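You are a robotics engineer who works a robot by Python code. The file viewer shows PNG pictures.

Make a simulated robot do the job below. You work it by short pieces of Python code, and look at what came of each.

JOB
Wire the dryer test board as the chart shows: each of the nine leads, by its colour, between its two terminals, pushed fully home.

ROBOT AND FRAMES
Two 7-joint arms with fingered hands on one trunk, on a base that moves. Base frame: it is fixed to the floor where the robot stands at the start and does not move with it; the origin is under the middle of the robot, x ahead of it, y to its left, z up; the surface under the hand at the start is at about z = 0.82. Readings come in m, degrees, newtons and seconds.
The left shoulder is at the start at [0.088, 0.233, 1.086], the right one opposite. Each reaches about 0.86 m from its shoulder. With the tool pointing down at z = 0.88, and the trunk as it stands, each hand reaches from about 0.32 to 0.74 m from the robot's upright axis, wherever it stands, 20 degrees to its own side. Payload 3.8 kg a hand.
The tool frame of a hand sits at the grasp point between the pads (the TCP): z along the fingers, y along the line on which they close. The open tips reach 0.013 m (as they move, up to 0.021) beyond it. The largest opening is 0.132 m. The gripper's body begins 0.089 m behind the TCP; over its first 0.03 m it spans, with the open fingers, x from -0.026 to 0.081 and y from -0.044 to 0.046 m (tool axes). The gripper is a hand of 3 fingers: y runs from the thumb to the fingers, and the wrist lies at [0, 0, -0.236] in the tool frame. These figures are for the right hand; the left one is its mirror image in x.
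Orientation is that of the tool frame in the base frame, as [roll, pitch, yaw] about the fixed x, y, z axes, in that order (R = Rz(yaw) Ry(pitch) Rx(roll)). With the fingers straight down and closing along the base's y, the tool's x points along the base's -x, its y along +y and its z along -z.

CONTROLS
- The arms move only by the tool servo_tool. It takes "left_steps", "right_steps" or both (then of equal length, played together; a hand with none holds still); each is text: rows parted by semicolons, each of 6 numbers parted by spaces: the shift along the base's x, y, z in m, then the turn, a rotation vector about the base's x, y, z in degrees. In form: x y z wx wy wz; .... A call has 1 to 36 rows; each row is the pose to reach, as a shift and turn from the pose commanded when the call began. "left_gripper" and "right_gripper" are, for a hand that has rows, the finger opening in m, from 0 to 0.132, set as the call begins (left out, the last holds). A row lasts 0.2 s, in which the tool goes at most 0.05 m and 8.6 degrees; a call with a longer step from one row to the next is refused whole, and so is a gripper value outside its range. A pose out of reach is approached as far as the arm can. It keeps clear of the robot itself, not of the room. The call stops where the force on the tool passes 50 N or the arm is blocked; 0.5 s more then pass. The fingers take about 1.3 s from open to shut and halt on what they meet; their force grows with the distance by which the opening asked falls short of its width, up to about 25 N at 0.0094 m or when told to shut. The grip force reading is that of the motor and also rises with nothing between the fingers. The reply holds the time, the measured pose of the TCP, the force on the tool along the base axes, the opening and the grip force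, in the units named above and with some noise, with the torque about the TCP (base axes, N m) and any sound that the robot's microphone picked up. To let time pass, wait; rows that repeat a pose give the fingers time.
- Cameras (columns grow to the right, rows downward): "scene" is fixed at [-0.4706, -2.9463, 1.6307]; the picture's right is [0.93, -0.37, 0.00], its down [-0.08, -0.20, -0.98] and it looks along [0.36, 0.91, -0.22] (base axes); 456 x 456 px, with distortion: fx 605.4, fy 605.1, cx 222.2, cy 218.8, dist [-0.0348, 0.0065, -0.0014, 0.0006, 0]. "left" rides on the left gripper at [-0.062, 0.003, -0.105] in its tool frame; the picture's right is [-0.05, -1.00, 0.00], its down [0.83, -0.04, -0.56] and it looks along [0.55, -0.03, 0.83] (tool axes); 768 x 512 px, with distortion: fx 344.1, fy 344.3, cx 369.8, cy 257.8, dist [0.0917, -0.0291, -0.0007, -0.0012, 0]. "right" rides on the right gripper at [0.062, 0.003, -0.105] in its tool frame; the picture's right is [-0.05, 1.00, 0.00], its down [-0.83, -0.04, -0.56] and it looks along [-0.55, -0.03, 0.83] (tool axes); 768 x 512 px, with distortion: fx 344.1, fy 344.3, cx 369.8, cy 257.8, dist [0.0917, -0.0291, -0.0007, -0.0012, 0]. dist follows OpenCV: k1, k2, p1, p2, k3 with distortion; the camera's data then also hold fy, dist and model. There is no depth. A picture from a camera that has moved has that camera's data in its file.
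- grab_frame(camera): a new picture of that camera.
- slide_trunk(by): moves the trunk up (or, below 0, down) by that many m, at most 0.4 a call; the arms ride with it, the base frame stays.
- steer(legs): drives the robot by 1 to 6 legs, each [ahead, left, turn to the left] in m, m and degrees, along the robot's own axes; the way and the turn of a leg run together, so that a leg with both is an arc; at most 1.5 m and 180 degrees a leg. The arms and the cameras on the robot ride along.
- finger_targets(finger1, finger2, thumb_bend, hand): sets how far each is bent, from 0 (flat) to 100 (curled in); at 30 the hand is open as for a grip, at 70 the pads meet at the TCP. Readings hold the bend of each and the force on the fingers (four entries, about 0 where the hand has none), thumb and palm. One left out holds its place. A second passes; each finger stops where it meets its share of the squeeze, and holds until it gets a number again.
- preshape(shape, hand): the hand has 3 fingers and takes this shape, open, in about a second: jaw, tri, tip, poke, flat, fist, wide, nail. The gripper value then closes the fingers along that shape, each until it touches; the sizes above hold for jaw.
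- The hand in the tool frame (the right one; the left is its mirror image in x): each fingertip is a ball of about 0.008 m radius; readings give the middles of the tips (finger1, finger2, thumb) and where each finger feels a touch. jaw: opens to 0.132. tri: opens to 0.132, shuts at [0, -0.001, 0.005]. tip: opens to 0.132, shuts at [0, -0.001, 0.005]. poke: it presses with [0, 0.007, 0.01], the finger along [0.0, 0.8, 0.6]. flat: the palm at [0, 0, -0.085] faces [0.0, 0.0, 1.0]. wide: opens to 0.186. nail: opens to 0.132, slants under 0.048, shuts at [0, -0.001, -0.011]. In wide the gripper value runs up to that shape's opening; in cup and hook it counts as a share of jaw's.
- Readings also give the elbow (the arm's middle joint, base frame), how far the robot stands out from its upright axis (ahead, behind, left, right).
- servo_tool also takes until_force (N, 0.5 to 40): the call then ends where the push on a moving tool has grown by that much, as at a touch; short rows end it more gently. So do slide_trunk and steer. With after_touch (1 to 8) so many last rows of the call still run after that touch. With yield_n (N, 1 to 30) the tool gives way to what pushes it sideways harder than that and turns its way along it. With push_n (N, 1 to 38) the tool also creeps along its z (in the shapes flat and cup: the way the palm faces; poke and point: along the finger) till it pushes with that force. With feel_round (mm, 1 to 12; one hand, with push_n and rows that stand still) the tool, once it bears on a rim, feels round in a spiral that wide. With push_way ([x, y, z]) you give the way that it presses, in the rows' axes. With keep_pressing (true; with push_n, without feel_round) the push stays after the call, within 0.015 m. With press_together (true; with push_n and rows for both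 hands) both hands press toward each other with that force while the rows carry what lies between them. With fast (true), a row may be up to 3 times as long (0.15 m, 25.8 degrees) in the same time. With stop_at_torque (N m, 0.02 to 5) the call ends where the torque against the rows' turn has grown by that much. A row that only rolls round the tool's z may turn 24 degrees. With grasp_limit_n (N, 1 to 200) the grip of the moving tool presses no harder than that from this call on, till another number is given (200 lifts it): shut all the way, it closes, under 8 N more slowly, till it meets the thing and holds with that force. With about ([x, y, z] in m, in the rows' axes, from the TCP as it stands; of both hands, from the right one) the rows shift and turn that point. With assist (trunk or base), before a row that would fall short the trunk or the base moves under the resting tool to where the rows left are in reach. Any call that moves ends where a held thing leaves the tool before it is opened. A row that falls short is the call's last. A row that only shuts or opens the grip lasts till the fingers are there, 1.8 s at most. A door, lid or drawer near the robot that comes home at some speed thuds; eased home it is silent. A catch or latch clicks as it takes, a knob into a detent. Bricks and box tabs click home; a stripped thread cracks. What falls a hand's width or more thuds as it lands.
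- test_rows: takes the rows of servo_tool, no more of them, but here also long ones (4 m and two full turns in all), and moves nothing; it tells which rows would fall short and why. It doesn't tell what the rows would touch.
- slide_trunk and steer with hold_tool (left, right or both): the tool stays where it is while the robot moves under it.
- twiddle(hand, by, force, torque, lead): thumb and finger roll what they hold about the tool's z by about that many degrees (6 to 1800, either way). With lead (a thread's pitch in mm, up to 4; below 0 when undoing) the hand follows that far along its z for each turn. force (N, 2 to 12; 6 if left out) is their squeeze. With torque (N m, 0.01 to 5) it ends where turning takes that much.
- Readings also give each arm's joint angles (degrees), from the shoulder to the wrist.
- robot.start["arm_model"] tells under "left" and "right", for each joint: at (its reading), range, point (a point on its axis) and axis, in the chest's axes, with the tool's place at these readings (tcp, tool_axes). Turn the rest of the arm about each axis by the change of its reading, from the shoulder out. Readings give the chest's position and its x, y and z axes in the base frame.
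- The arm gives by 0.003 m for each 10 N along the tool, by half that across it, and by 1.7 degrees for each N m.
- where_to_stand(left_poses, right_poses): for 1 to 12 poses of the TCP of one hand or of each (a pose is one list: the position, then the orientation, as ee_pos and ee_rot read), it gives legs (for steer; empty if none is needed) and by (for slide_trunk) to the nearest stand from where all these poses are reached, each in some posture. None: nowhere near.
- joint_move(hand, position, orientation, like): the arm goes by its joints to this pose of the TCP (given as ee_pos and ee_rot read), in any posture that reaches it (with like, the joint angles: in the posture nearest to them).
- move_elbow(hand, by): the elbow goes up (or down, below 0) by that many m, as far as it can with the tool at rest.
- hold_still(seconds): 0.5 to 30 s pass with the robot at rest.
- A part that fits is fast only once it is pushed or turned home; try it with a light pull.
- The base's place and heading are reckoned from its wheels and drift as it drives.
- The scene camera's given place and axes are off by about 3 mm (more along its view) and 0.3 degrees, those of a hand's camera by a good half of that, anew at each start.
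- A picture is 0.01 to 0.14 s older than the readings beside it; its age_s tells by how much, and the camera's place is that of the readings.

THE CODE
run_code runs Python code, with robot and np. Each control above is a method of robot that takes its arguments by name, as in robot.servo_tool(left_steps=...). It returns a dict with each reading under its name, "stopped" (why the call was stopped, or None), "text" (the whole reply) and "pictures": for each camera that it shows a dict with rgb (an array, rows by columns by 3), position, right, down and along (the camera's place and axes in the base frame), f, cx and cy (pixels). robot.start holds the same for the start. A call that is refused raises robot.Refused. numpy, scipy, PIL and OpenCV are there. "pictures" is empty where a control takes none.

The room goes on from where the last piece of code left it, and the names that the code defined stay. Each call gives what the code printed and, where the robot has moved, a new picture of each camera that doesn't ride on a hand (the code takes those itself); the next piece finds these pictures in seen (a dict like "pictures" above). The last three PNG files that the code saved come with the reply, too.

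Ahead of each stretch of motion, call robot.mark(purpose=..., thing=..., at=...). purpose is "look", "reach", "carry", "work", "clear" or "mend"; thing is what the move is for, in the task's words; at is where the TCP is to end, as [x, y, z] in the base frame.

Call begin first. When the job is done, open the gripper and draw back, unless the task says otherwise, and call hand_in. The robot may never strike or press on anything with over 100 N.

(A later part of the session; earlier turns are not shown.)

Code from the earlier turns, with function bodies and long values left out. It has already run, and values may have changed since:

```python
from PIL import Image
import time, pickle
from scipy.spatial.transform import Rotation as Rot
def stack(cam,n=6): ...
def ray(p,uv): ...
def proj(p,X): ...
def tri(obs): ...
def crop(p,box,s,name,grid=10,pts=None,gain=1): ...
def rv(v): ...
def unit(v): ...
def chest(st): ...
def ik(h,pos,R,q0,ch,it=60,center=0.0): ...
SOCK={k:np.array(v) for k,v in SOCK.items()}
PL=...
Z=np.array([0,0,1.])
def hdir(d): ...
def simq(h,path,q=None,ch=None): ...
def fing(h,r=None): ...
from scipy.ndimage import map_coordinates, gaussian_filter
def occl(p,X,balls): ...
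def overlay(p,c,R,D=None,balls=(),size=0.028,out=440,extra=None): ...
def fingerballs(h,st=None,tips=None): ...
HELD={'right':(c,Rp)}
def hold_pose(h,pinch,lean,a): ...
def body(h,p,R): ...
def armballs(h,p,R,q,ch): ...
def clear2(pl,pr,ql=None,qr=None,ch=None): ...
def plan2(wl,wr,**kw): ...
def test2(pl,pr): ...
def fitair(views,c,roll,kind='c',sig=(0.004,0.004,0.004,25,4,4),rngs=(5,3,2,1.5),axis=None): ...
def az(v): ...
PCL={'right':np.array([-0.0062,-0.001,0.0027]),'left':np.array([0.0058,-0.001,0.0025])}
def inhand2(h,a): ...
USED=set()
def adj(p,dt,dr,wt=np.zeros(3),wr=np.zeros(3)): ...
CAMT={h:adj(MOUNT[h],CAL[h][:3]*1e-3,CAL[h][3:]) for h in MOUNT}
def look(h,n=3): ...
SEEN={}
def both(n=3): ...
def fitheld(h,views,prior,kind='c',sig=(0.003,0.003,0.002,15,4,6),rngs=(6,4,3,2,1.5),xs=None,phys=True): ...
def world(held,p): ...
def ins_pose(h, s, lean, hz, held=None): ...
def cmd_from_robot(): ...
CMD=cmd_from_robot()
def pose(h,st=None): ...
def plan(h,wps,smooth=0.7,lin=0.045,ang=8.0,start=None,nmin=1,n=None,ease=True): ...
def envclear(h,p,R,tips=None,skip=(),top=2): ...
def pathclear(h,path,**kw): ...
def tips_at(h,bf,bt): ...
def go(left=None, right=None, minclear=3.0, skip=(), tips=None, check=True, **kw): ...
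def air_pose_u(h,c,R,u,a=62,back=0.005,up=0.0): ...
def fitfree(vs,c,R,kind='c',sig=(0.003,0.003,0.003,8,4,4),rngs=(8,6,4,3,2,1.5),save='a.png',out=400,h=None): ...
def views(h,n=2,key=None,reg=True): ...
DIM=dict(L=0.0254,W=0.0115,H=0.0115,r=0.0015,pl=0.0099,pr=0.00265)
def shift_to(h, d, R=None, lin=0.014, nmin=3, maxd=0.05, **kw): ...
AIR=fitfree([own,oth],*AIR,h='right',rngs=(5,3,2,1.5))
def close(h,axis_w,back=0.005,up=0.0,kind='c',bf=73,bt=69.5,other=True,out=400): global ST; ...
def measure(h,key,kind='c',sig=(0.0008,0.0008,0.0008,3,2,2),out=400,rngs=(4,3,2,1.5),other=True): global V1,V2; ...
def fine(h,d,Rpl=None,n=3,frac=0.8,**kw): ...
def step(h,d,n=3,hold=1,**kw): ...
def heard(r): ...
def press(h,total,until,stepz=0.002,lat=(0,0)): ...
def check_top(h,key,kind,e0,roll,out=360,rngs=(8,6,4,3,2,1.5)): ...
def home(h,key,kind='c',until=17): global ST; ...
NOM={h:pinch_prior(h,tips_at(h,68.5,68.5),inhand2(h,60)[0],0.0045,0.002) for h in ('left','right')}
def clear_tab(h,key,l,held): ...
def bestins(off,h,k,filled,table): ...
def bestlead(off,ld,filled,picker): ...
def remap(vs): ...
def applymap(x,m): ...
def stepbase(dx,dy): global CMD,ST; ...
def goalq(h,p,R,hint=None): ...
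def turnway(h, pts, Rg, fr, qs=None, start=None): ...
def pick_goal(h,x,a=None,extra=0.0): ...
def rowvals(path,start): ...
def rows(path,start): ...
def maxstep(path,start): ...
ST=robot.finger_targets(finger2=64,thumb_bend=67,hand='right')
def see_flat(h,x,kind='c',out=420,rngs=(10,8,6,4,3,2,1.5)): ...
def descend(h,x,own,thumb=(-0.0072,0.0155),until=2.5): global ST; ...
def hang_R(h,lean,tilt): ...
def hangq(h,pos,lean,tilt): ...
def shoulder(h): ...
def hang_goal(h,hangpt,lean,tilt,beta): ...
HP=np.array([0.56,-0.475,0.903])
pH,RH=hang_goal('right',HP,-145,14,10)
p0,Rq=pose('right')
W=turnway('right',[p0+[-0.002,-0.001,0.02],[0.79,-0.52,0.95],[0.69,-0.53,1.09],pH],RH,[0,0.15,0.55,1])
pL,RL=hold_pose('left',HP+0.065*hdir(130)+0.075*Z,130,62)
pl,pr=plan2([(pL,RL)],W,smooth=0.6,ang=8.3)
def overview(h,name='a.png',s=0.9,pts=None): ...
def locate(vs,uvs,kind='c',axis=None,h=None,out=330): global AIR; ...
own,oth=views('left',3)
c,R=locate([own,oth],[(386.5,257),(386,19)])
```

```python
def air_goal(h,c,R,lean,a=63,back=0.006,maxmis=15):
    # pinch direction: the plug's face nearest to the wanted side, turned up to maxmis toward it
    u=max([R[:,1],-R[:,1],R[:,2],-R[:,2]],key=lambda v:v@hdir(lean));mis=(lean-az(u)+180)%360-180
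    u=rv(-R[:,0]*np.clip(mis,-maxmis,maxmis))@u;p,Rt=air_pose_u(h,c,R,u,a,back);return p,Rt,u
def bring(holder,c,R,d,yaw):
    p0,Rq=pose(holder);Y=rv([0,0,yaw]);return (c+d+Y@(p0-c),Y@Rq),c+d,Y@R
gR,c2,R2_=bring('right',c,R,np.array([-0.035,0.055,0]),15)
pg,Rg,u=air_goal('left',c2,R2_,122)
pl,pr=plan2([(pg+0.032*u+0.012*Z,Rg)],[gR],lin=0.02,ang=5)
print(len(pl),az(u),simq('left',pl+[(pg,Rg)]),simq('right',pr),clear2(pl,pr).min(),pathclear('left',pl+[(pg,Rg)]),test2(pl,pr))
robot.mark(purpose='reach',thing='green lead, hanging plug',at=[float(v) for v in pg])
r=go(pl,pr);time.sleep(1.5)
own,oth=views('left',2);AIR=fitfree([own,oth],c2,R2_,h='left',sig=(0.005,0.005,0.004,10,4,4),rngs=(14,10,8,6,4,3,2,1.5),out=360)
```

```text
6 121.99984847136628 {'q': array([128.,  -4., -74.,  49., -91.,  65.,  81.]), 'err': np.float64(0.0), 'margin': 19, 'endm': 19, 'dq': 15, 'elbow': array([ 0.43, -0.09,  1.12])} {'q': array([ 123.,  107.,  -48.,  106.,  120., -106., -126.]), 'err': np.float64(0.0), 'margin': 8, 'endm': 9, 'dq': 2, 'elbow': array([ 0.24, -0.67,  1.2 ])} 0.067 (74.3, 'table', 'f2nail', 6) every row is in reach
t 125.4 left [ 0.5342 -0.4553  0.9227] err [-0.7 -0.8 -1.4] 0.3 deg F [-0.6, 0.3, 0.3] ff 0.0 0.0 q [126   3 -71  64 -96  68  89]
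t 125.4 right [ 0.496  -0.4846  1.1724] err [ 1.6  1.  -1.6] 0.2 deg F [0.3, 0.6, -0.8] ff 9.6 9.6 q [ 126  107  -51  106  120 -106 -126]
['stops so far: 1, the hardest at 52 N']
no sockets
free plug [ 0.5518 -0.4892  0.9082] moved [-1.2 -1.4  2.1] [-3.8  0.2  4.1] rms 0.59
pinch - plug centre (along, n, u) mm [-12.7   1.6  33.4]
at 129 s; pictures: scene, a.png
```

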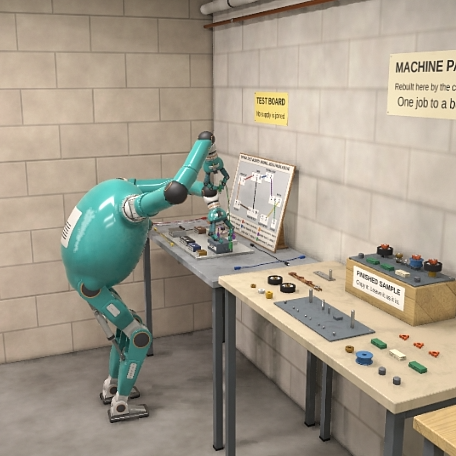

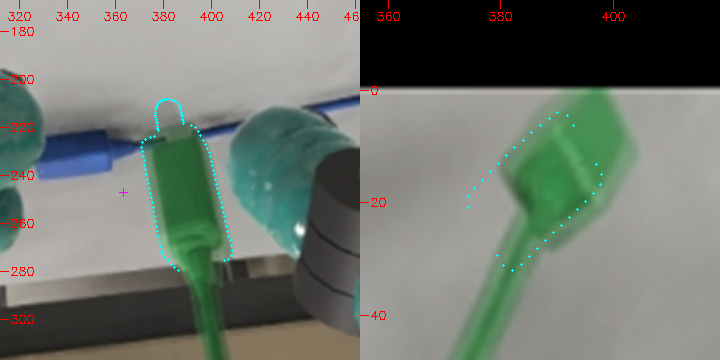

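```python
def settle(h,uv,maxn=4,dt=0.6):
    global ST
    def patch(p): x,y=int(uv[0]),int(uv[1]);return p['rgb'][max(0,y-40):y+40,max(0,x-40):x+40].astype(np.float32)
    a=patch(stack(h,1))
    for i in range(maxn):
        ST=robot.hold_still(seconds=dt);b=patch(stack(h,1));d=np.abs(gaussian_filter(a,(1.5,1.5,0))-gaussian_filter(b,(1.5,1.5,0))).max();print('t',ST['t'],'change',round(float(d)));a=b
        if d<22:break
settle('left',(388,245))
own,oth=views('left',1);AIR=fitfree([own,oth],c2,R2_,h='left',sig=(0.005,0.005,0.004,10,4,4),rngs=(14,10,8,6,4,3,2,1.5),out=360)
```

```text
t 129.5 change 71
t 130.1 change 12
no sockets
free plug [ 0.5471 -0.4869  0.9015] moved [-6.   0.9 -4.5] [ 3.8  1.  -0.2] rms 0.54
pinch - plug centre (along, n, u) mm [-21.8   4.6  29.4]
at 130 s; pictures: scene, a.png
```

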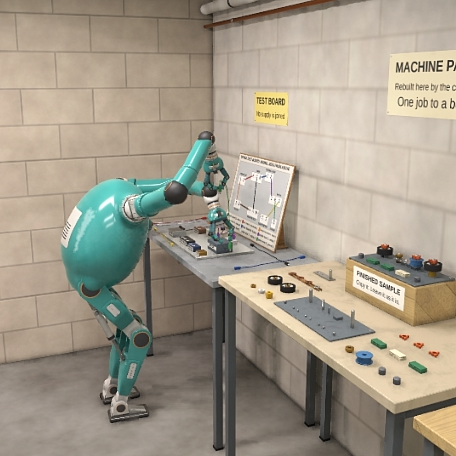

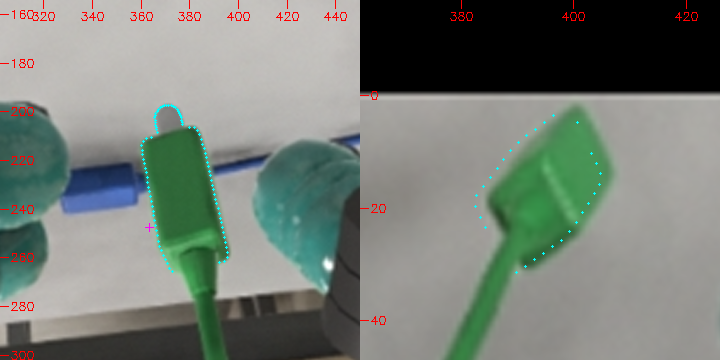

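```python
def teal(p):
    if 'teal' not in p:
        I=gaussian_filter(p['rgb'].astype(np.float32),(0.6,0.6,0))+6;s=I.sum(-1);r_,g_,b_=[I[...,k]/s for k in range(3)]
        p['teal']=np.clip((np.minimum(g_,b_)-r_)/0.10,0,1)*np.clip(1-(b_-g_)/0.05,0,1)
    return p['teal']
def reg_on_hand(oth,own,bend=None,rng=6):
    # shift the watching camera so that the other hand's fingertips fall where they are seen
    h=own['hand'];tp,TR=own['tool'];tips=own['tips'] if bend is None else tips_at(h,*bend);T=teal(oth);U=[];N=[]
    for i in (0,1,2):
        t=tips[i];sg=-1 if i==2 else 1;d=unit([0,sg*0.0201,-0.0076] if t[2]<-0.008 else [0,sg*0.0125,-0.0177])
        c=tp+TR@t;v=unit(c-oth['position']);e1=unit(np.cross(v,Z+0.1));e2=np.cross(v,e1);an=np.linspace(0,2*np.pi,40,endpoint=False);ring=np.cos(an)[:,None]*e1+np.sin(an)[:,None]*e2
        ok=ring@(TR@d)<0.05;X=c+0.008*ring[ok];B=[(b,r_-0.001) for b,r_ in oth['balls'] if np.linalg.norm(b-c)>0.011];ok2=~occl(oth,X,B)
        uv=proj(oth,X[ok2]);n=uv-proj(oth,c);U.append(uv);N.append(n/np.linalg.norm(n,axis=1)[:,None])
    U=np.concatenate(U);N=np.concatenate(N);k=(U[:,1]>2)&(U[:,1]<509)&(U[:,0]>2)&(U[:,0]<765);U,N=U[k],N[k]
    if len(U)<15:print('hand not seen');return oth
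    g=np.arange(-rng,rng+.01,0.25);S=np.zeros((len(g),len(g)));f=lambda P:map_coordinates(T,[P[...,1],P[...,0]],order=1,mode='nearest')
    G=np.stack(np.meshgrid(g,g,indexing='ij'),-1)[:,:,None];S=(f(U+G-N*1.2)-f(U+G+N*1.2)).mean(-1);i,j=np.unravel_index(S.argmax(),S.shape)
    c=tp+TR@PCL[h];u0=proj(oth,c);d2=ray(oth,u0+[g[i],g[j]]);m=c-(oth['position']+d2*((c-oth['position'])@d2))
    print('watching camera shifted',(m*1e3).round(1),'score %.2f'%S.max(),len(U));
    if S.max()<0.2:return oth
    q=adj(oth,np.zeros(3),np.zeros(3),m);q['balls']=own['balls'];return q
c,R=AIR;tp,TR=SEEN['left'];d=c+0.001*Z-0.006*R[:,0]-(tp+TR@PCL['left'])
r=shift_to('left',d)
own,oth=views('left',1);oth=reg_on_hand(oth,own,(61,61));AIR=fitfree([own,oth],*AIR,h='left',rngs=(8,6,4,3,2,1.5),out=360)
```

```text
t 131.4 left [ 0.5448 -0.4802  0.9084] err [-1.5  0.4 -0.6] 0.3 deg F [-0.1, -0.5, 0.0] ff 0.0 0.1 q [126  -4 -71  52 -95  66  83]
['stops so far: 1, the hardest at 52 N']
no sockets
watching camera shifted [ 2.5 -0.1  0.7] score 0.76 49
free plug [ 0.5478 -0.4871  0.9019] moved [ 0.7 -0.2  0.4] [-3.2 -0.1  0.6] rms 0.48
pinch - plug centre (along, n, u) mm [-8.5  0.1  1.5]
at 131 s; pictures: scene, a.png
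```

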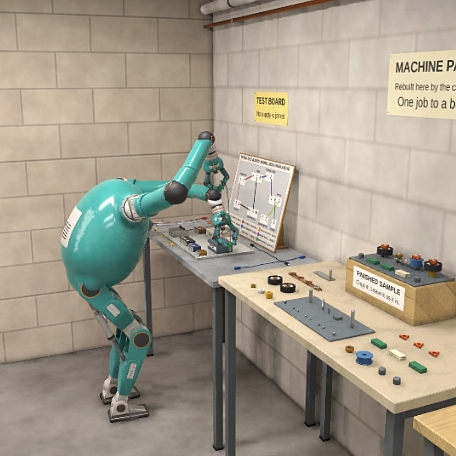

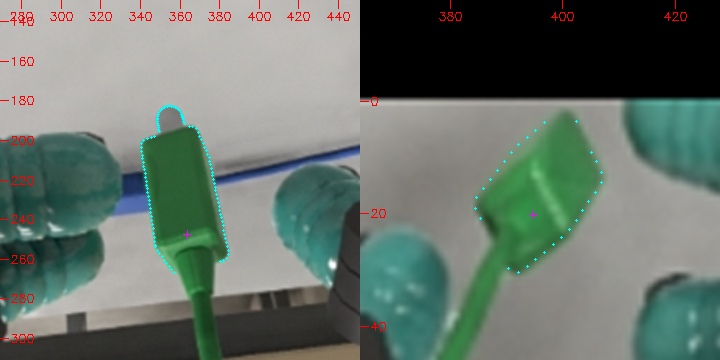

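```python
close('left',AIR[1][:,0],back=0.007,up=0.001,other=False)
def view_of(h,p,R,X): return proj(CAMT[h],R.T@(np.array(X)-p)).round()
ph,Rh=ins_pose('left',SOCK['G'],130,0.007);print(envclear('left',*ins_pose('left',SOCK['G'],130,-0.0075),top=3))
for wp,l in (([0.55,-0.47,0.965],-110),([0.50,-0.48,0.97],-110),([0.50,-0.47,0.98],-100)):
    pw,Rw=ins_pose('right',np.array(wp),l,0)
    pl,pr=plan2([(ph+[0.02,-0.03,0.04],Rh),(ph,Rh)],[(pw,Rw)],smooth=0.5)
    print(len(pl),simq('left',pl)['q'],simq('right',pr),clear2(pl,pr).min(),pathclear('left',pl),view_of('right',pw,Rw,SOCK['G']))
```

```text
left tips mm [[-11.2, 17.8, -10.7], [12.5, 6.7, 3.9], [0.0, -13.5, 5.7]] bend [69.0, 71.0, 69.0] ff [0.0, 12.2, 0.0, 0.0, 12.2, 0.1] gap 0.0222 F [0.3, 0.4, -0.9]
no sockets
left held: d [-0.2  0.   0.8] [ 1.3  0.7 -0.3] rms 0.43 balls [[-6.9, 11.9, -0.2], [-6.7, -12.0, 0.3]] axis [-0.126 -0.056 -0.99 ]
finger clearance ([9.5, 11.2, 11.0], 91)
[(10.1, 'ground', 'f2nail'), (27.5, 'door', 'f1'), (29.5, 'motor', 'th')]
7 [ 125.   20.  -80.  108. -110.   72.  122.] {'q': array([ 141.,  114., -110.,  107.,  132.,  -70., -172.]), 'err': np.float64(0.0004), 'margin': 0, 'endm': 0, 'dq': 24, 'elbow': array([ 0.21, -0.68,  1.17])} 0.056 (24.6, 'ground', 'f2nail', 6) [509. 184.]
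7 [ 125.   20.  -80.  108. -110.   72.  122.] {'q': array([ 130.,  123.,  -97.,  115.,  133.,  -72., -172.]), 'err': np.float64(0.0), 'margin': 0, 'endm': 0, 'dq': 11, 'elbow': array([ 0.16, -0.69,  1.16])} 0.057 (24.6, 'ground', 'f2nail', 6) [447. 176.]
7 [ 125.   20.  -80.  108. -110.   72.  122.] {'q': array([ 170.,  124., -142.,  109.,  125.,  -87., -172.]), 'err': np.float64(0.1133), 'margin': 0, 'endm': 0, 'dq': 42, 'elbow': array([ 0.18, -0.69,  1.12])} 0.056 (24.6, 'ground', 'f2nail', 6) [425. 158.]
at 133 s; pictures: scene, a.png
```

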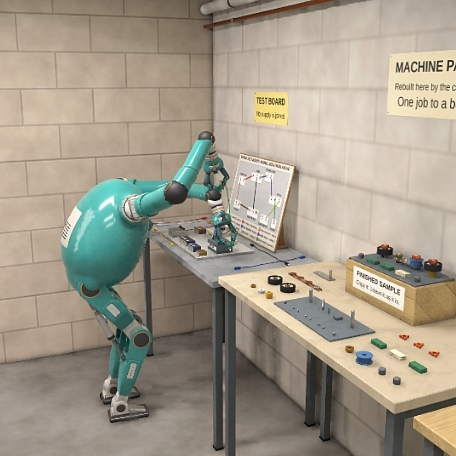

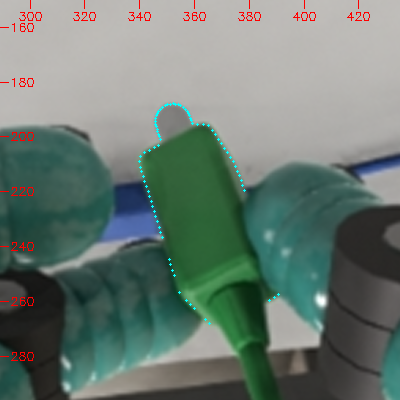

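```python
def find_wait(h,key,ogoal,pref,leans_,held=None,spread=0.04,zs=(0.95,0.99),empty=False):
    o='left' if h=='right' else 'right';ch=chest(ST);qo=ik(o,*ogoal,ST[o+'_joint angles'],ch,30,0.1)[0];A=armballs(o,*ogoal,qo,ch);S=SOCK[key];res=[]
    OB=[(ogoal[0]+ogoal[1]@c,r_) for c,r_ in fingerballs(o)]+body(o,*ogoal)[3:]
    for l in leans_:
        for dx in (-spread,0,spread):
            for dy in (-spread,0,spread):
                for z in zs:
                    wp=np.array([pref[0]+dx,pref[1]+dy,z]);p,R=ins_pose(h,wp,l,0,held);uv=view_of(h,p,R,S+0.008*Z)
                    cam={'position':p+R@CAMT[h]['position']}
                    vis=60<uv[0]<700 and 25<uv[1]<175 and not occl(cam,np.array([S,S+0.006*Z]),OB).any()
                    res.append([vis,np.hypot(dx,dy)*10+abs(l-leans_[0])*0.01+np.linalg.norm(cam['position']-S)*4,p,R,l,uv,wp])
    res.sort(key=lambda t:(not t[0],t[1]))
    for vis,cost,p,R,l,uv,wp in res:
        q,e,mg,P=ik(h,p,R,ST[h+'_joint angles'],ch,30,0.1)
        if e>1e-3 or mg<16:continue
        cl=min(np.linalg.norm(a-b)-r1-r2 for a,r1 in A for b,r2 in armballs(h,p,R,q,ch))
        if cl>0.035:print('wait',wp,l,'sees',vis,uv,'margin %.0f clear %.3f'%(mg,cl),'apart %.2f'%np.linalg.norm(wp-S));return p,R
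pw,Rw=find_wait('right','G',(ph,Rh),(0.53,-0.46),(-125,-135,-145))
pl,pr=plan2([(ph+[0.02,-0.03,0.04],Rh),(ph,Rh)],[(pw,Rw)],smooth=0.5,lin=0.04)
print(len(pl),simq('right',pr),clear2(pl,pr).min(),test2(pl,pr))
```

```text
wait [ 0.53 -0.46  0.99] -125 sees True [536. 143.] margin 21 clear 0.130 apart 0.19
7 {'q': array([ 114.,  122.,  -77.,  119.,  129.,  -63., -151.]), 'err': np.float64(0.0), 'margin': 15, 'endm': 21, 'dq': 10, 'elbow': array([ 0.16, -0.68,  1.18])} 0.055 every row is in reach
at 133 s; pictures: scene
```

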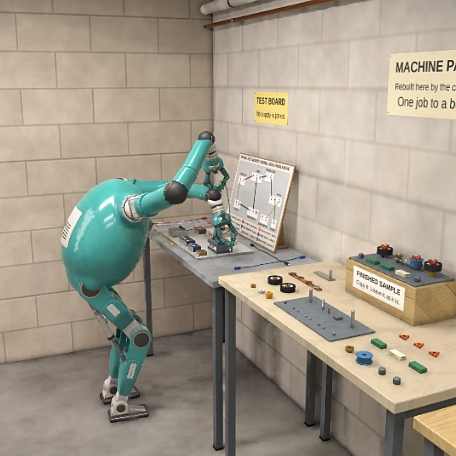

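```python
robot.mark(purpose='carry',thing='green lead, to ground G',at=[float(v) for v in ph])
r=go(pl,pr)
a_,b_=both(2);xm,m=remap([a_,b_])
off,Rpl=measure('left','G',sig=(0.001,0.001,0.0012,4,3,3))
Image.fromarray(np.hstack([crop(p,(0,0,768,512),0.8,None,grid=100) for p in (V1,V2)])).save('b.png')
```

```text
t 134.5 left [ 0.4585 -0.3384  0.8893] err [ 0.3 -0.3 -0.4] 0.3 deg F [-1.0, 0.2, 0.7] ff 13.2 13.1 q [ 125   19  -79  108 -110   73  122]
t 134.5 right [ 0.5244 -0.4724  1.0176] err [ 0.1 -2.1  1. ] 0.4 deg F [-0.7, 0.6, 0.9] ff 9.7 9.7 q [ 112  122  -75  119  130  -63 -152]
['stops so far: 1, the hardest at 52 N']
['G', 'ME', 'M2', 'G', 'M2'] shift [ 2.73 -0.66 -0.1 ] res 0.9
left held: d [-1.  -0.3  0.3] [-0.4  0.6 -0.1] rms 0.55 balls [[-6.9, 12.9, -0.8], [-8.0, -12.1, 0.0]] axis [ 0.007 -0.008 -1.   ]
tip - socket mm [-1.98  1.73  6.72] tilt 0.6 sees socket [True, True] shift [ 0.2 -0.2  0.1]
at 135 s; pictures: scene, a.png, b.png
```

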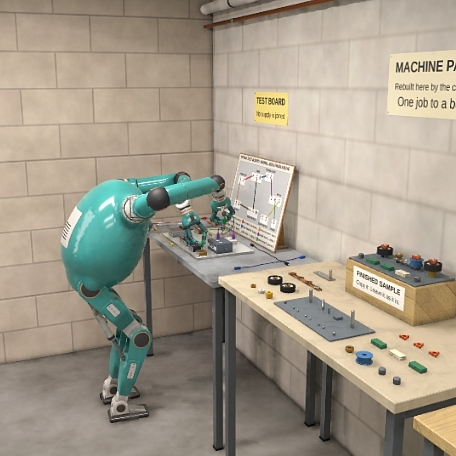

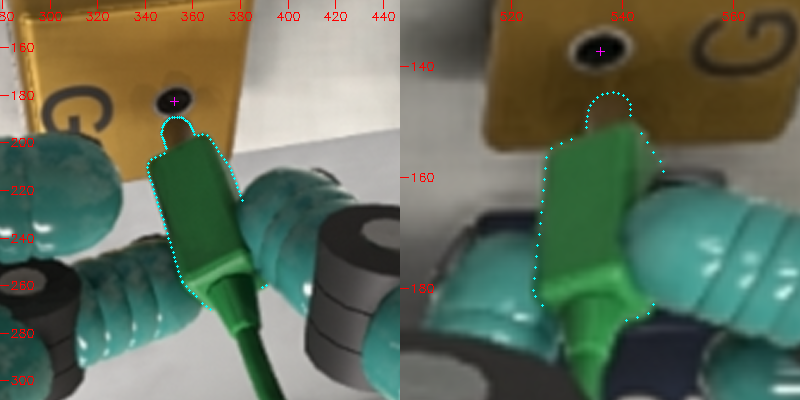

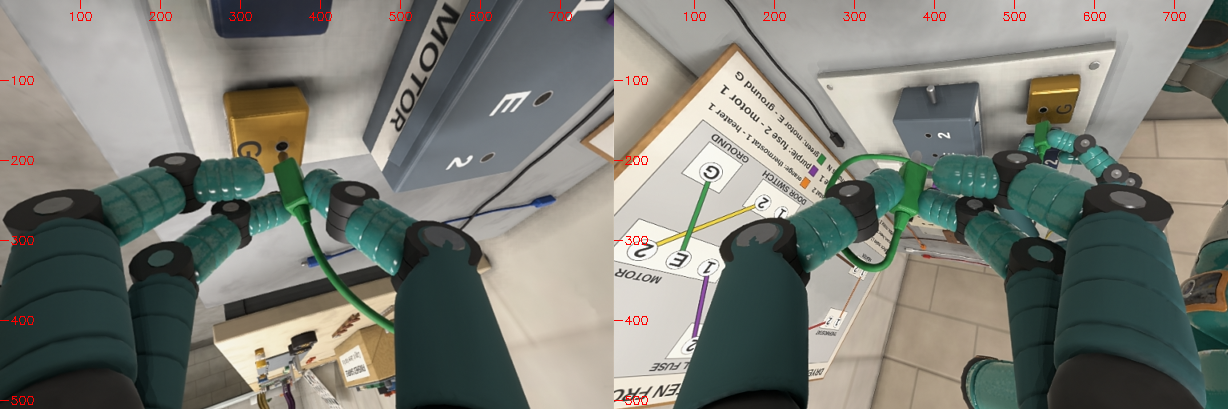

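```python
applymap(xm,m)
def align(h,key,off,Rpl,kind='c',tol=0.0007,out=330):
    hz=0.0022
    for i in range(3):
        fine(h,-off*[0.9,0.9,1]+[0,0,hz],Rpl,n=3 if i==0 else 2,quiet=True)
        off,Rpl=measure(h,key,kind,out=out,sig=(0.0006,0.0006,0.0006,3,1.5,1.5))
        if np.linalg.norm(off[:2])<tol+0.0003*(i>0):break
        hz=max(0.0012,min(off[2],0.0022)-0.0004)
    return off,Rpl
robot.mark(purpose='work',thing='green lead, push into ground G',at=[float(v) for v in ins_pose('left',SOCK['G'],130,-0.010)[0]])
off,Rpl=align('left','G',off,Rpl)
```

```text
['stops so far: 1, the hardest at 52 N']
left held: d [-0.2 -0.   0.2] [-0.2  0.  -0. ] rms 0.53 balls [[-6.7, 12.9, -1.0], [-7.8, -12.1, -0.3]] axis [ 0.007 -0.009 -1.   ]
tip - socket mm [-1.18  0.69  2.  ] tilt 0.7 sees socket [True, True] shift [-0.1 -0.2  0.2]
['stops so far: 1, the hardest at 52 N']
left held: d [-0.1 -0.   0.2] [ 0.6  0.2 -0.1] rms 0.60 balls [[-6.6, 12.9, -1.3], [-7.6, -12.1, -0.4]] axis [ 0.009 -0.009 -1.   ]
tip - socket mm [ 0.41 -0.86  1.83] tilt 0.7 sees socket [True, True] shift [ 0.1 -0.1  0.1]
at 136 s; pictures: scene, a.png
```

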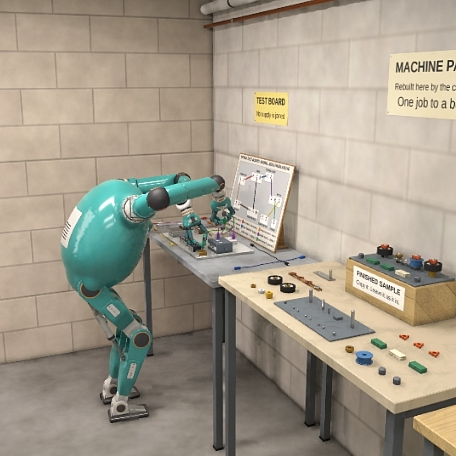

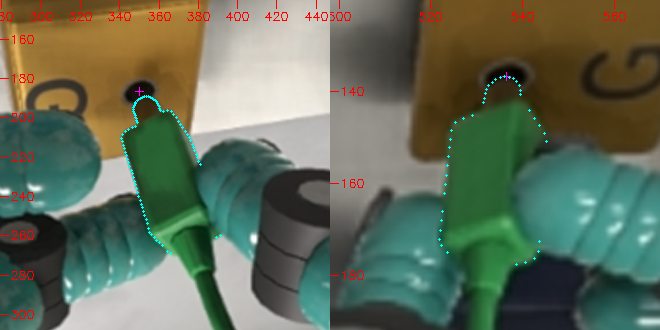

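```python
def move(left=None,right=None,quiet=False,**kw):
    global ST,CMD
    paths={h:p for h,p in (('left',left),('right',right)) if p is not None};n=len(next(iter(paths.values())))
    for i in range(0,n,36):
        r=robot.servo_tool(**{h+'_steps':rows(p[i:i+36],pose(h)) for h,p in paths.items()},**kw);ST=r
        for h,p in paths.items():CMD[h]=p[min(i+36,n)-1]
        if r['stopped']:
            if not('until_force' in kw and 'as much as was asked' in r['stopped']):print('STOPPED',r['stopped'])
            for h in paths: SEEN[h]=pose(h,r)
            c=cmd_from_robot()
            for h in paths: CMD[h]=(c[h][0],CMD[h][1] if np.degrees(Rot.from_matrix(CMD[h][1]@c[h][1].T).magnitude())<2.5 else c[h][1])
            break
    for h,path in paths.items():
        p,R=pose(h,r);e=p-path[-1][0];ea=np.degrees(Rot.from_matrix(R@path[-1][1].T).magnitude())
        if not quiet:print('t %.1f %s'%(r['t'],h),p,'err',(e*1000).round(1),'%.1f deg'%ea,'F',r[h+'_force'],'ff',r[h+'_finger forces'][1],r[h+'_finger forces'][4],'q',np.round(r[h+'_joint angles']).astype(int))
    if heard(r) and not quiet:print(heard(r))
    return r
def enter(h,key,off,kind='c',gain=0.6,out=330):
    r=step(h,[-off[0]*gain,-off[1]*gain,-off[2]-0.0038],n=3,hold=1);F=np.array(r[h+'_force'])
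    USED.add(key);own,oth=views(h,2);vs=[own];c,R=world(HELD[h],own);uv=proj(oth,c)
    if 15<uv[0]<753 and 15<uv[1]<497: vs.append(oth)
    hd,rms=fitheld(h,[own],HELD[h],kind,(0.001,0.001,0.0004,3,2,3),(4,3,2,1.5),phys=False) if False else (HELD[h],0)
    Image.fromarray(np.hstack([overlay(p,c,R,None,p['balls'],size=0.022,out=out,extra=proj(p,SOCK[key])) for p in vs])).save('b.png')
    return F
F=enter('left','G',off)
```

```text
t 137.2 left [ 0.4596 -0.3406  0.8816] err [-1.2 -0.8  2.5] 0.2 deg F [0.9, -0.3, 2.1] ff 9.1 10.0 q [ 124   19  -80  108 -111   72  121]
at 137 s; pictures: scene, b.png
```

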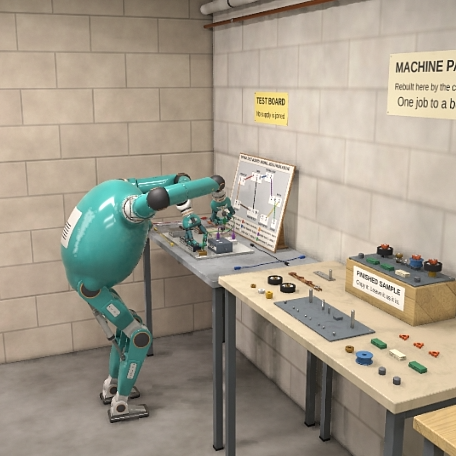

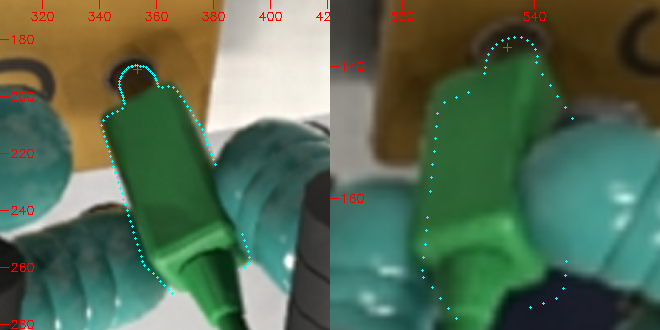

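```python
def rise(h,key,kind='c',e0=0.005):
    global ST
    USED.add(key);c,Rp=HELD[h];p0,Rq=pose(h);roll=az(Rq@Rp[:,2])
    tips=np.array(ST[h+'_fingertips']);yc=np.clip((c-Rp[:,0]*0.004)[1],-0.006,0.006)
    ST=robot.finger_targets(finger2=round(65.3-yc/0.00168,1),thumb_bend=round(65.6+yc/0.00168,1),hand=h)
    tc=tips_at(h,71.3,71.3);mid=(tc[1]+tc[2])/2
    # the plug stands where it was held, but for its slip along the axis
    top=c-Rp[:,0]*DIM['L']/2;d=Rq@(top-mid);own=look(h,1)
    d[2]=SOCK[key][2]+e0+DIM['L']+0.009-(own['tool'][0]+own['tool'][1]@mid)[2]
    print('rise by',(d*1e3).round(1));assert np.linalg.norm(d[:2])<0.011 and 0.010<d[2]<0.036
    go(**{h:plan(h,[(p0+np.r_[0.3*d[:2],0.55*d[2]],Rq),(p0+d,Rq)],lin=0.016,smooth=0.3,nmin=3)},minclear=-3,check=False,quiet=True)
    return check_top(h,key,kind,e0,roll,out=330)
r=press('left',0.018,7.0);fing('left')
e,c,R,o=rise('left','G')
```

```text
t 138.8 pressed 5.8 mm F [0.9, -0.6, 4.7] ff [0.0, 11.8, 0.0, 0.0, 11.5, 0.0] []
left tips mm [[-11.2, 17.8, -10.7], [11.9, 7.1, 4.7], [0.0, -13.2, 5.6]] bend [69.0, 70.0, 70.0] ff [0.0, 11.8, 0.0, 0.0, 11.5, 0.0] gap 0.0227 F [0.9, -0.6, 4.7]
rise by [ 2.6  0.7 16.7]
G pin showing 4.8 mm axis [-0.004 -0.021 -1.   ] roll 121 xy [ 0.2 -0.5] rms 0.56
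tips over the shoulder by [1.6 1.  7.2]
at 141 s; pictures: scene, a.png
```

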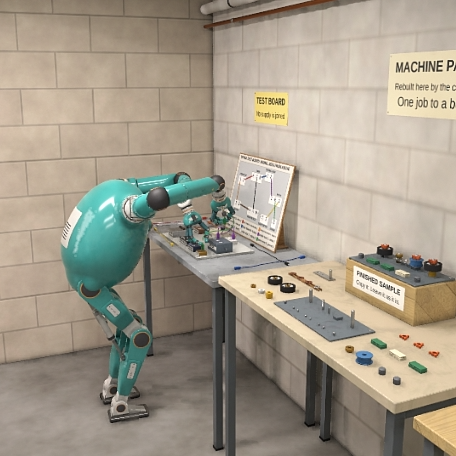

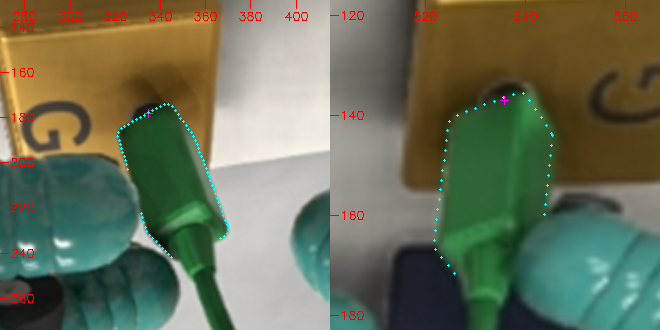

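```python
r=home('left','G')
ph,Rh=ins_pose('right',SOCK['ME'],-112,0.007);print(envclear('right',*ins_pose('right',SOCK['ME'],-112,-0.0075),top=3))
pw,Rw=find_wait('left','ME',(ph,Rh),(0.47,-0.25),(140,125,155),held=NOM['left'],zs=(0.96,1.0))
p0,Rq=pose('left')
wl=[(p0+0.012*hdir(125)+0.03*Z,Rq),(pw,Rw)]
pl,pr=plan2(wl,[([0.565,-0.39,0.985],Rh),(ph+0.03*Z,Rh),(ph,Rh)],smooth=0.5,lin=0.035)
print(len(pl),simq('right',pr),simq('left',pl)['q'],clear2(pl,pr).min(),pathclear('left',pl[1:],tips=tips_at('left',61,61)),pathclear('right',pr),test2(pl,pr))
own,oth=overview('right','b.png',0.8)
```

```text
t 144.0 pressed 7.6 mm F [0.4, -0.9, 2.1] ff [0.0, 6.7, 0.1, 0.0, 4.0, 0.0] ['heard: snap']
left tips mm [[-11.2, 17.8, -10.7], [12.1, 7.6, 3.9], [0.1, -8.6, 1.6]] bend [69.0, 70.0, 69.0] ff [0.0, 6.7, 0.1, 0.0, 4.0, 0.0] gap 0.0169 F [0.4, -0.9, 2.1]
G pin showing 0.6 mm axis [ 0.025  0.003 -1.   ] roll 131 xy [-0.3 -0.5] rms 0.50
[(6.4, 'motor', 'f1'), (18.2, 'plugM1', 'f2nail'), (37.1, 'shaft', 'f1')]
wait [ 0.47 -0.25  1.  ] 140 sees True [406. 155.] margin 23 clear 0.092 apart 0.17
8 {'q': array([  99.,   95.,  -70.,  122.,  111.,  -49., -139.]), 'err': np.float64(0.0), 'margin': 19, 'endm': 22, 'dq': 6, 'elbow': array([ 0.31, -0.66,  1.14])} [134.  38. -66. 121. -94.  83. 142.] 0.068 (30.5, 'plugG', 'f2nail', 0) (18.2, 'plugM1', 'f2nail', 7) every row is in reach
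at 144 s; pictures: scene, a.png, b.png
```

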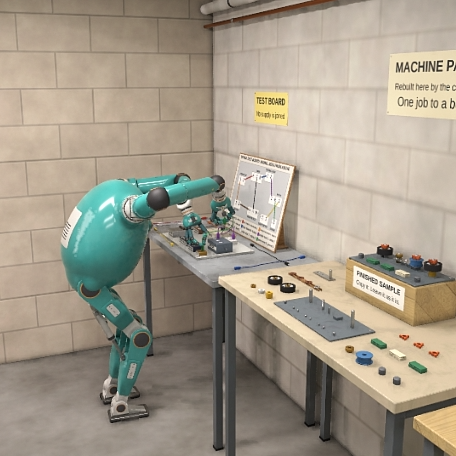

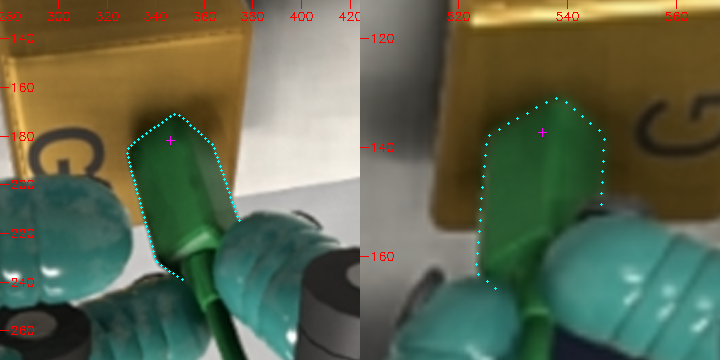

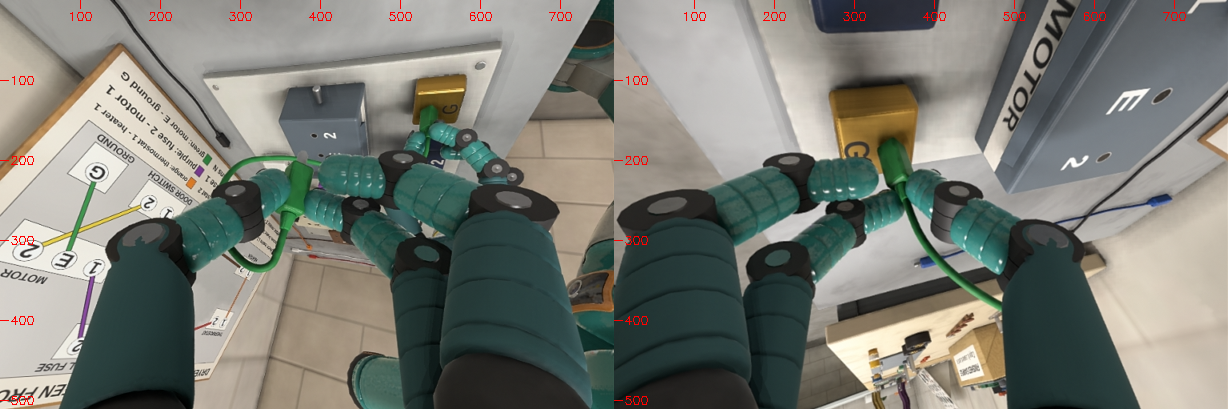

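```python
robot.mark(purpose='clear',thing='green lead, ground G',at=[float(v) for v in pw])
ST=robot.finger_targets(finger2=61,thumb_bend=61,hand='left')
wl=[(p0+0.03*hdir(128)+0.022*Z,Rq),(pw,Rw)]
pl,pr=plan2(wl,[([0.56,-0.40,1.02],Rh),(ph+0.075*Z,Rh),(ph,Rh)],smooth=0.5,lin=0.035)
robot.mark(purpose='carry',thing='green lead, to motor E',at=[float(v) for v in ph])
r=go(pl,pr)
off,Rpl=measure('right','ME',sig=(0.001,0.001,0.0012,4,3,3),out=330)
Image.fromarray(np.hstack([crop(p,(0,0,768,512),0.8,None,grid=100) for p in (V1,V2)])).save('b.png')
```

```text
t 147.0 left [ 0.4639 -0.243   1.0291] err [-0.2 -0.4  0.8] 0.4 deg F [0.0, -0.1, -0.2] ff 0.0 0.0 q [132  37 -64 121 -96  86 141]
t 147.0 right [ 0.5703 -0.3206  0.9171] err [-0.2 -1.6  1. ] 0.2 deg F [0.2, 0.5, 0.0] ff 9.7 9.6 q [ 104   95  -77  122  112  -48 -139]
right held: d [0.1 0.3 0.4] [1.9 0.6 1.9] rms 0.52 balls [[-5.5, -10.9, 3.2], [-4.4, 12.0, 4.9]] axis [ 0.034 -0.011 -0.999]
tip - socket mm [ 1.43 -3.21  8.38] tilt 2.0 sees socket [True, True] shift [0.2 0.3 0.1]
at 147 s; pictures: scene, a.png, b.png
```

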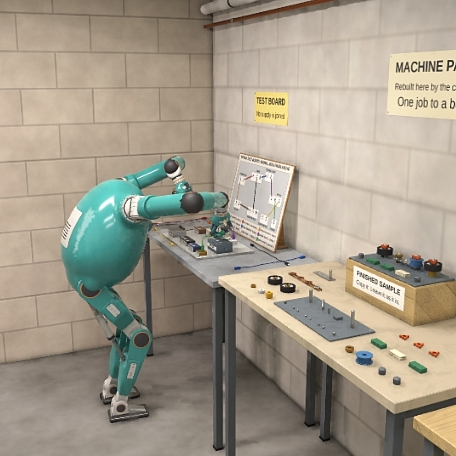

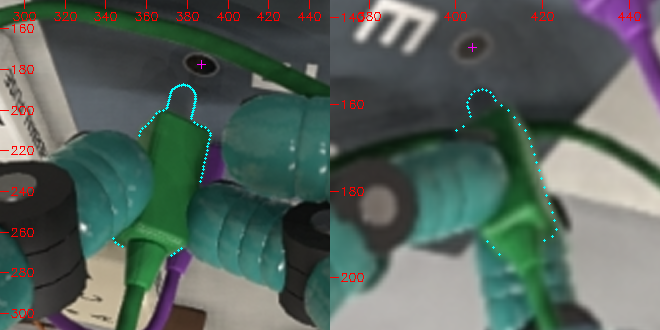

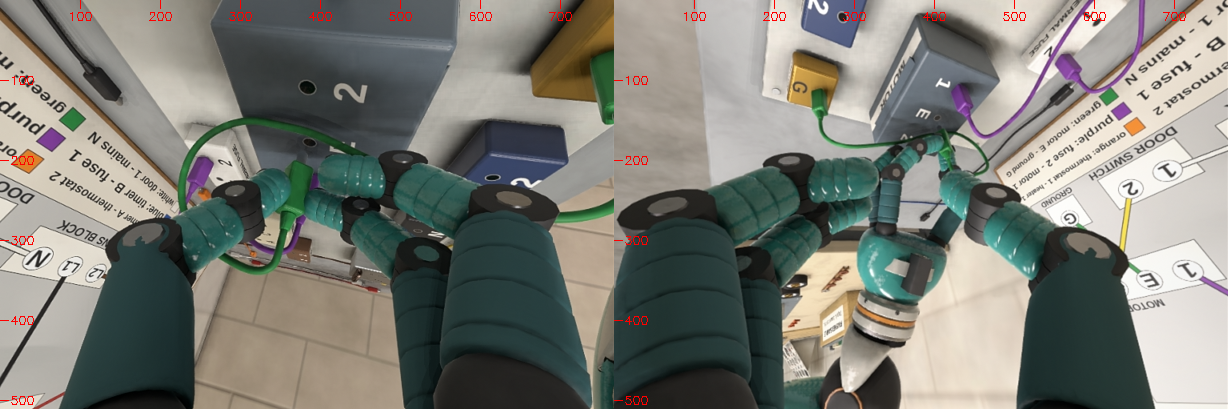

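```python
def align(h,key,off,Rpl,kind='c',tol=0.0009,out=330):
    hz=0.0022;g=0.95
    for i in range(3):
        fine(h,-off*[g,g,1]+[0,0,hz],Rpl,n=3,quiet=True)
        off,Rpl=measure(h,key,kind,out=out,sig=(0.0006,0.0006,0.0006,3,1.5,1.5))
        if np.linalg.norm(off[:2])<tol+0.0002*i:break
        hz=max(0.0012,min(off[2],0.0022)-0.0004);g=0.65
    return off,Rpl
robot.mark(purpose='work',thing='green lead, push into motor E',at=[float(v) for v in ins_pose('right',SOCK['ME'],-112,-0.010)[0]])
off,Rpl=align('right','ME',off,Rpl)
if np.linalg.norm(off[:2])<0.0012: F=enter('right','ME',off)
```

```text
right held: d [-0.2  0.2  0.5] [ 0.1 -0.1 -0.3] rms 0.65 balls [[-5.2, -11.1, 2.8], [-4.2, 11.8, 4.4]] axis [ 0.006 -0.001 -1.   ]
tip - socket mm [ 1.7  -0.15  2.59] tilt 0.3 sees socket [False, True] shift [0.3 0.  0.4]
right held: d [ 0.1 -0.  -0.2] [-0.2  0.2 -0.1] rms 0.63 balls [[-5.3, -11.1, 2.9], [-4.3, 11.8, 4.6]] axis [ 0.008  0.002 -1.   ]
tip - socket mm [-0.54  0.71  1.65] tilt 0.5 sees socket [False, True] shift [0.5 0.3 0.4]
t 149.3 right [ 0.5698 -0.3173  0.906 ] err [ 0.7 -0.8  2.3] 0.6 deg F [0.0, -0.9, 2.3] ff 10.3 10.3 q [ 103   94  -77  122  112  -47 -140]
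at 149 s; pictures: scene, a.png, b.png
```

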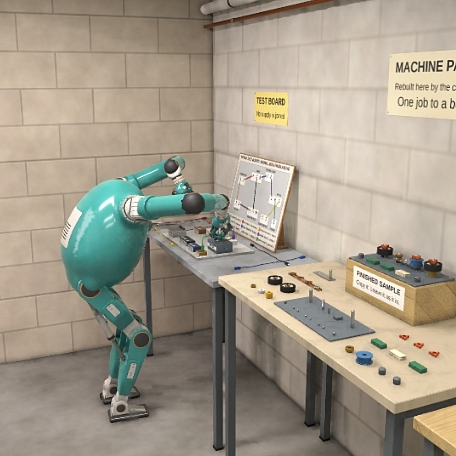

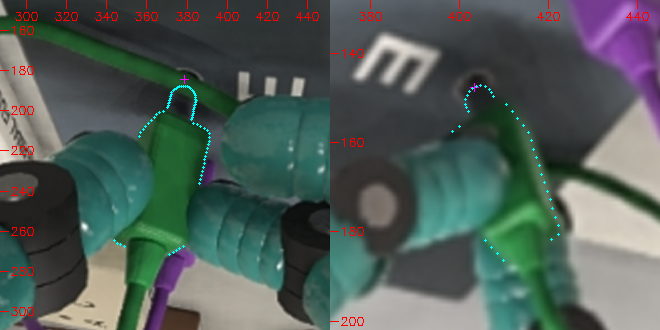

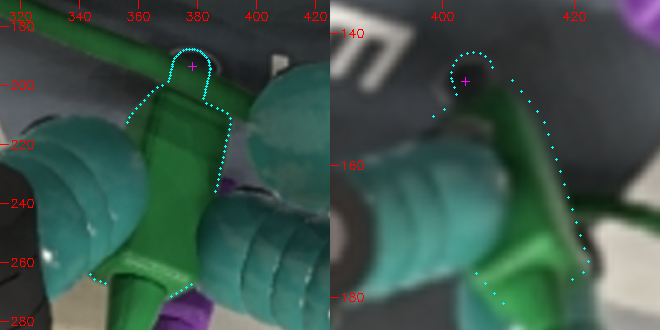

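```python
import inspect
def rise(h,key,kind='c',e0=0.005):
    global ST
    USED.add(key);c,Rp=HELD[h];p0,Rq=pose(h);roll=az(Rq@Rp[:,2])
    yc=np.clip((c-Rp[:,0]*0.004)[1],-0.006,0.006)
    ST=robot.finger_targets(finger2=round(65.3-yc/0.00168,1),thumb_bend=round(65.6+yc/0.00168,1),hand=h)
    tc=tips_at(h,71.3,71.3);mid=(tc[1]+tc[2])/2
    top=c-Rp[:,0]*DIM['L']/2;d=Rq@(top-mid);own=look(h,1)
    d[2]=SOCK[key][2]+e0+DIM['L']+0.0103-(own['tool'][0]+own['tool'][1]@mid)[2]
    print('rise by',(d*1e3).round(1));assert np.linalg.norm(d[:2])<0.011 and 0.010<d[2]<0.036
    go(**{h:plan(h,[(p0+np.r_[0.3*d[:2],0.55*d[2]],Rq),(p0+d,Rq)],lin=0.016,smooth=0.3,nmin=3)},minclear=-3,check=False,quiet=True)
    return check_top(h,key,kind,e0,roll,out=330)
r=press('right','x' and 0.018,7.0)
e,c,R,o=rise('right','ME')
```

```text
t 150.8 pressed 3.2 mm F [-0.9, -0.7, 2.1] ff [0.1, 10.4, 0.0, 0.1, 10.4, 0.0] []
rise by [ 2.6  3.  21.7]
ME pin showing 4.2 mm axis [-0.007  0.024 -1.   ] roll -119 xy [ 0.2 -0.2] rms 0.51
tips over the shoulder by [ 0.3 -0.6  9. ]
at 153 s; pictures: scene, a.png
```

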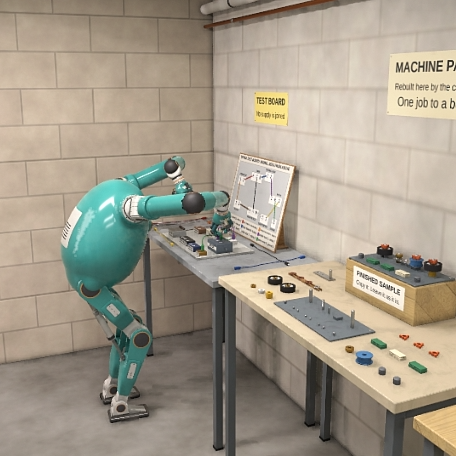

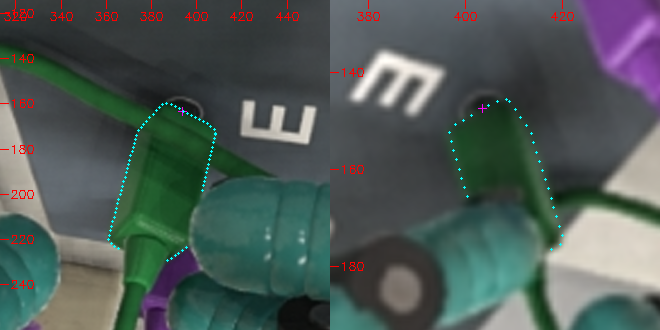

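```python
r=home('right','ME')
own,oth=overview('right','b.png',0.8)
```

```text
t 156.1 pressed 6.1 mm F [1.9, -1.1, 3.4] ff [0.1, 4.9, 0.1, 0.0, 2.9, 0.1] ['heard: snap']
right tips mm [[11.6, 16.0, -10.0], [-11.9, 8.2, 3.6], [0.4, -6.5, 2.5]] bend [70.0, 70.0, 70.0] ff [0.1, 4.9, 0.1, 0.0, 2.9, 0.1] gap 0.0138 F [1.9, -1.1, 3.4]
ME pin showing 0.3 mm axis [-0.013 -0.028 -1.   ] roll -117 xy [-0.  -0.3] rms 0.54
at 156 s; pictures: scene, a.png, b.png
```

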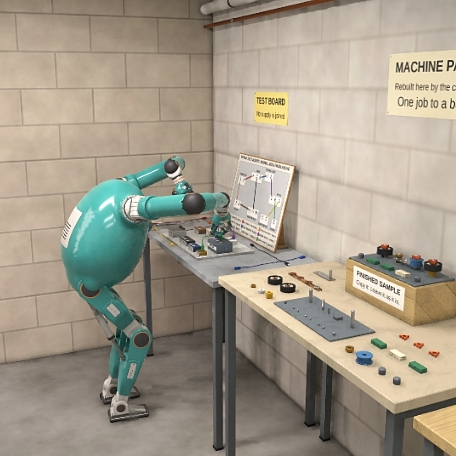

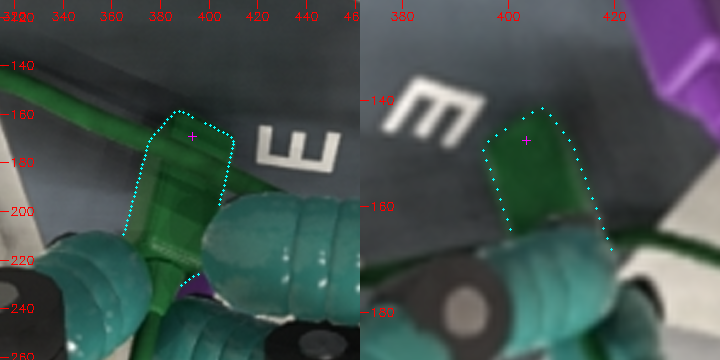

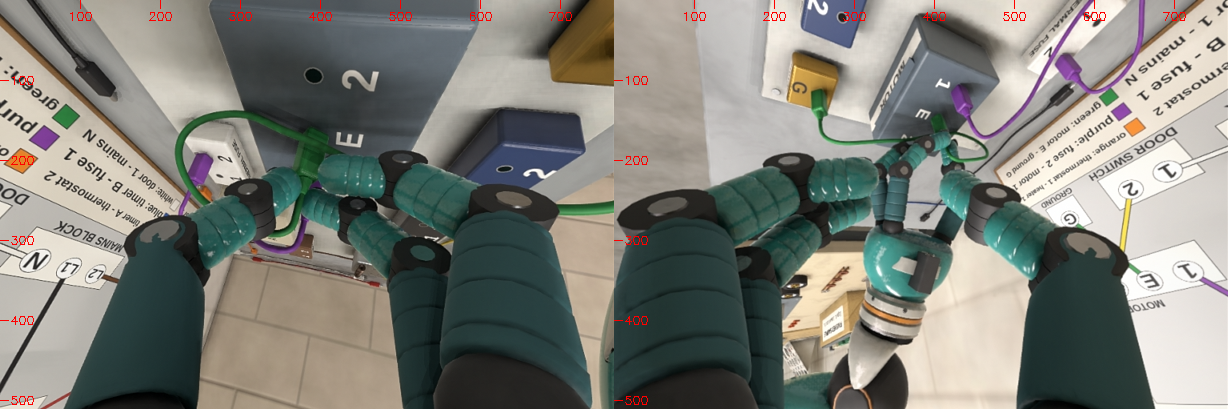

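```python
def to_pick(h,name,via,fr,kind='c',dyaw=0,other=None,back=0.03,approach=(-0.02,0,0.035)):
    global ST
    x=np.array(PL[name]);pg,Rg=pick_goal(h,[x[0],x[1],x[2]+dyaw]);ph=pg+0.016*Z;p0,Rq=pose(h)
    u=Rq@inhand2(h,60)[1];u[2]=0;ap=rv([0,0,x[2]])@np.array(approach)
    pts=([p0+back*unit(u)+0.025*Z] if back else [])+list(via)+[ph+ap,ph];W=turnway(h,pts,Rg,([0] if back else [])+list(fr)+[1,1])
    o='left' if h=='right' else 'right';tq=tips_at(h,64,67)
    P={h:plan(h,W,smooth=0.6,ang=8.3)};n=len(P[h]);P[o]=plan(o,other,n=n,smooth=0.6) if other else [pose(o)]*n
    print(n,simq(h,P[h]),pathclear(h,P[h][1:],tips=tq),clear2(P['left'],P['right']).min(),test2(P['left'],P['right']))
    if not other:P[o]=None
    return P,pg
PL['bluB']=(0.8925,-0.5455,2.0)
P,pg=to_pick('right','bluB',[[0.64,-0.44,1.0],[0.75,-0.54,0.97]],[0.25,0.6])
robot.mark(purpose='clear',thing='green lead, motor E',at=[0.56,-0.345,0.95])
ST=robot.finger_targets(finger2=64,thumb_bend=67,hand='right')
robot.mark(purpose='reach',thing='blue lead, far plug',at=[float(v) for v in pg])
r=go(P['left'],P['right'],minclear=2)
x,own=see_flat('right',np.array(PL['bluB']),out=360)
```

```text
31 {'q': array([ 84.,  69., -61.,  65.,  62., -28.,  92.]), 'err': np.float64(0.0), 'margin': 23, 'endm': 63, 'dq': 13, 'elbow': array([ 0.4 , -0.6 ,  1.04])} (16.6, 'table', 'thnail', 29) 0.097 every row is in reach
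t 163.8 right [ 0.8889 -0.5442  0.8545] err [ 2.4 -0.8 -1.2] 0.6 deg F [-0.4, -0.1, -0.7] ff 0.1 0.1 q [ 99  71 -89  65  68 -18 102]
plug [ 0.8914 -0.5434  7.0884  0.8281] rms 0.30
balls in plug frame [array([ -1.9, -22.2,  24.2]), array([-1.5, 12.2, 22. ])]
at 164 s; pictures: scene, a.png
```

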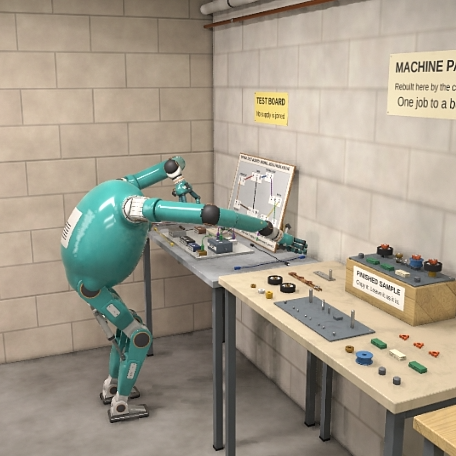

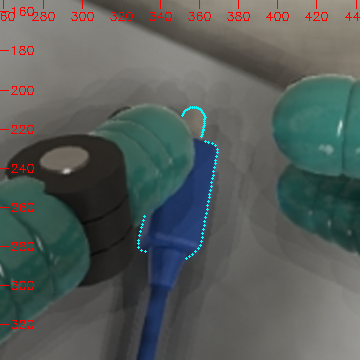

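```python
import inspect
robot.mark(purpose='reach',thing='blue lead, first plug',at=[float(v) for v in pose('right')[0]-0.016*Z])
r=descend('right',x,own)
x,own=see_flat('right',x,rngs=(5,4,3,2,1.5))
```

```text
lateral [-6.1  3.   0. ] to go 16.7
down 18.3 F [0.6, -0.6, 2.4] ff [0.1, 0.0, 0.0, 0.1, 1.9, 0.0] touch [None, None, [-0.0046, -0.016, 0.0149]]
plug [ 0.8925 -0.5451  7.596   0.8259] rms 0.42
balls in plug frame [array([ -9.8, -18.8,   8. ]), array([-9.1, 15.6,  5.8])]
at 166 s; pictures: scene, a.png
```

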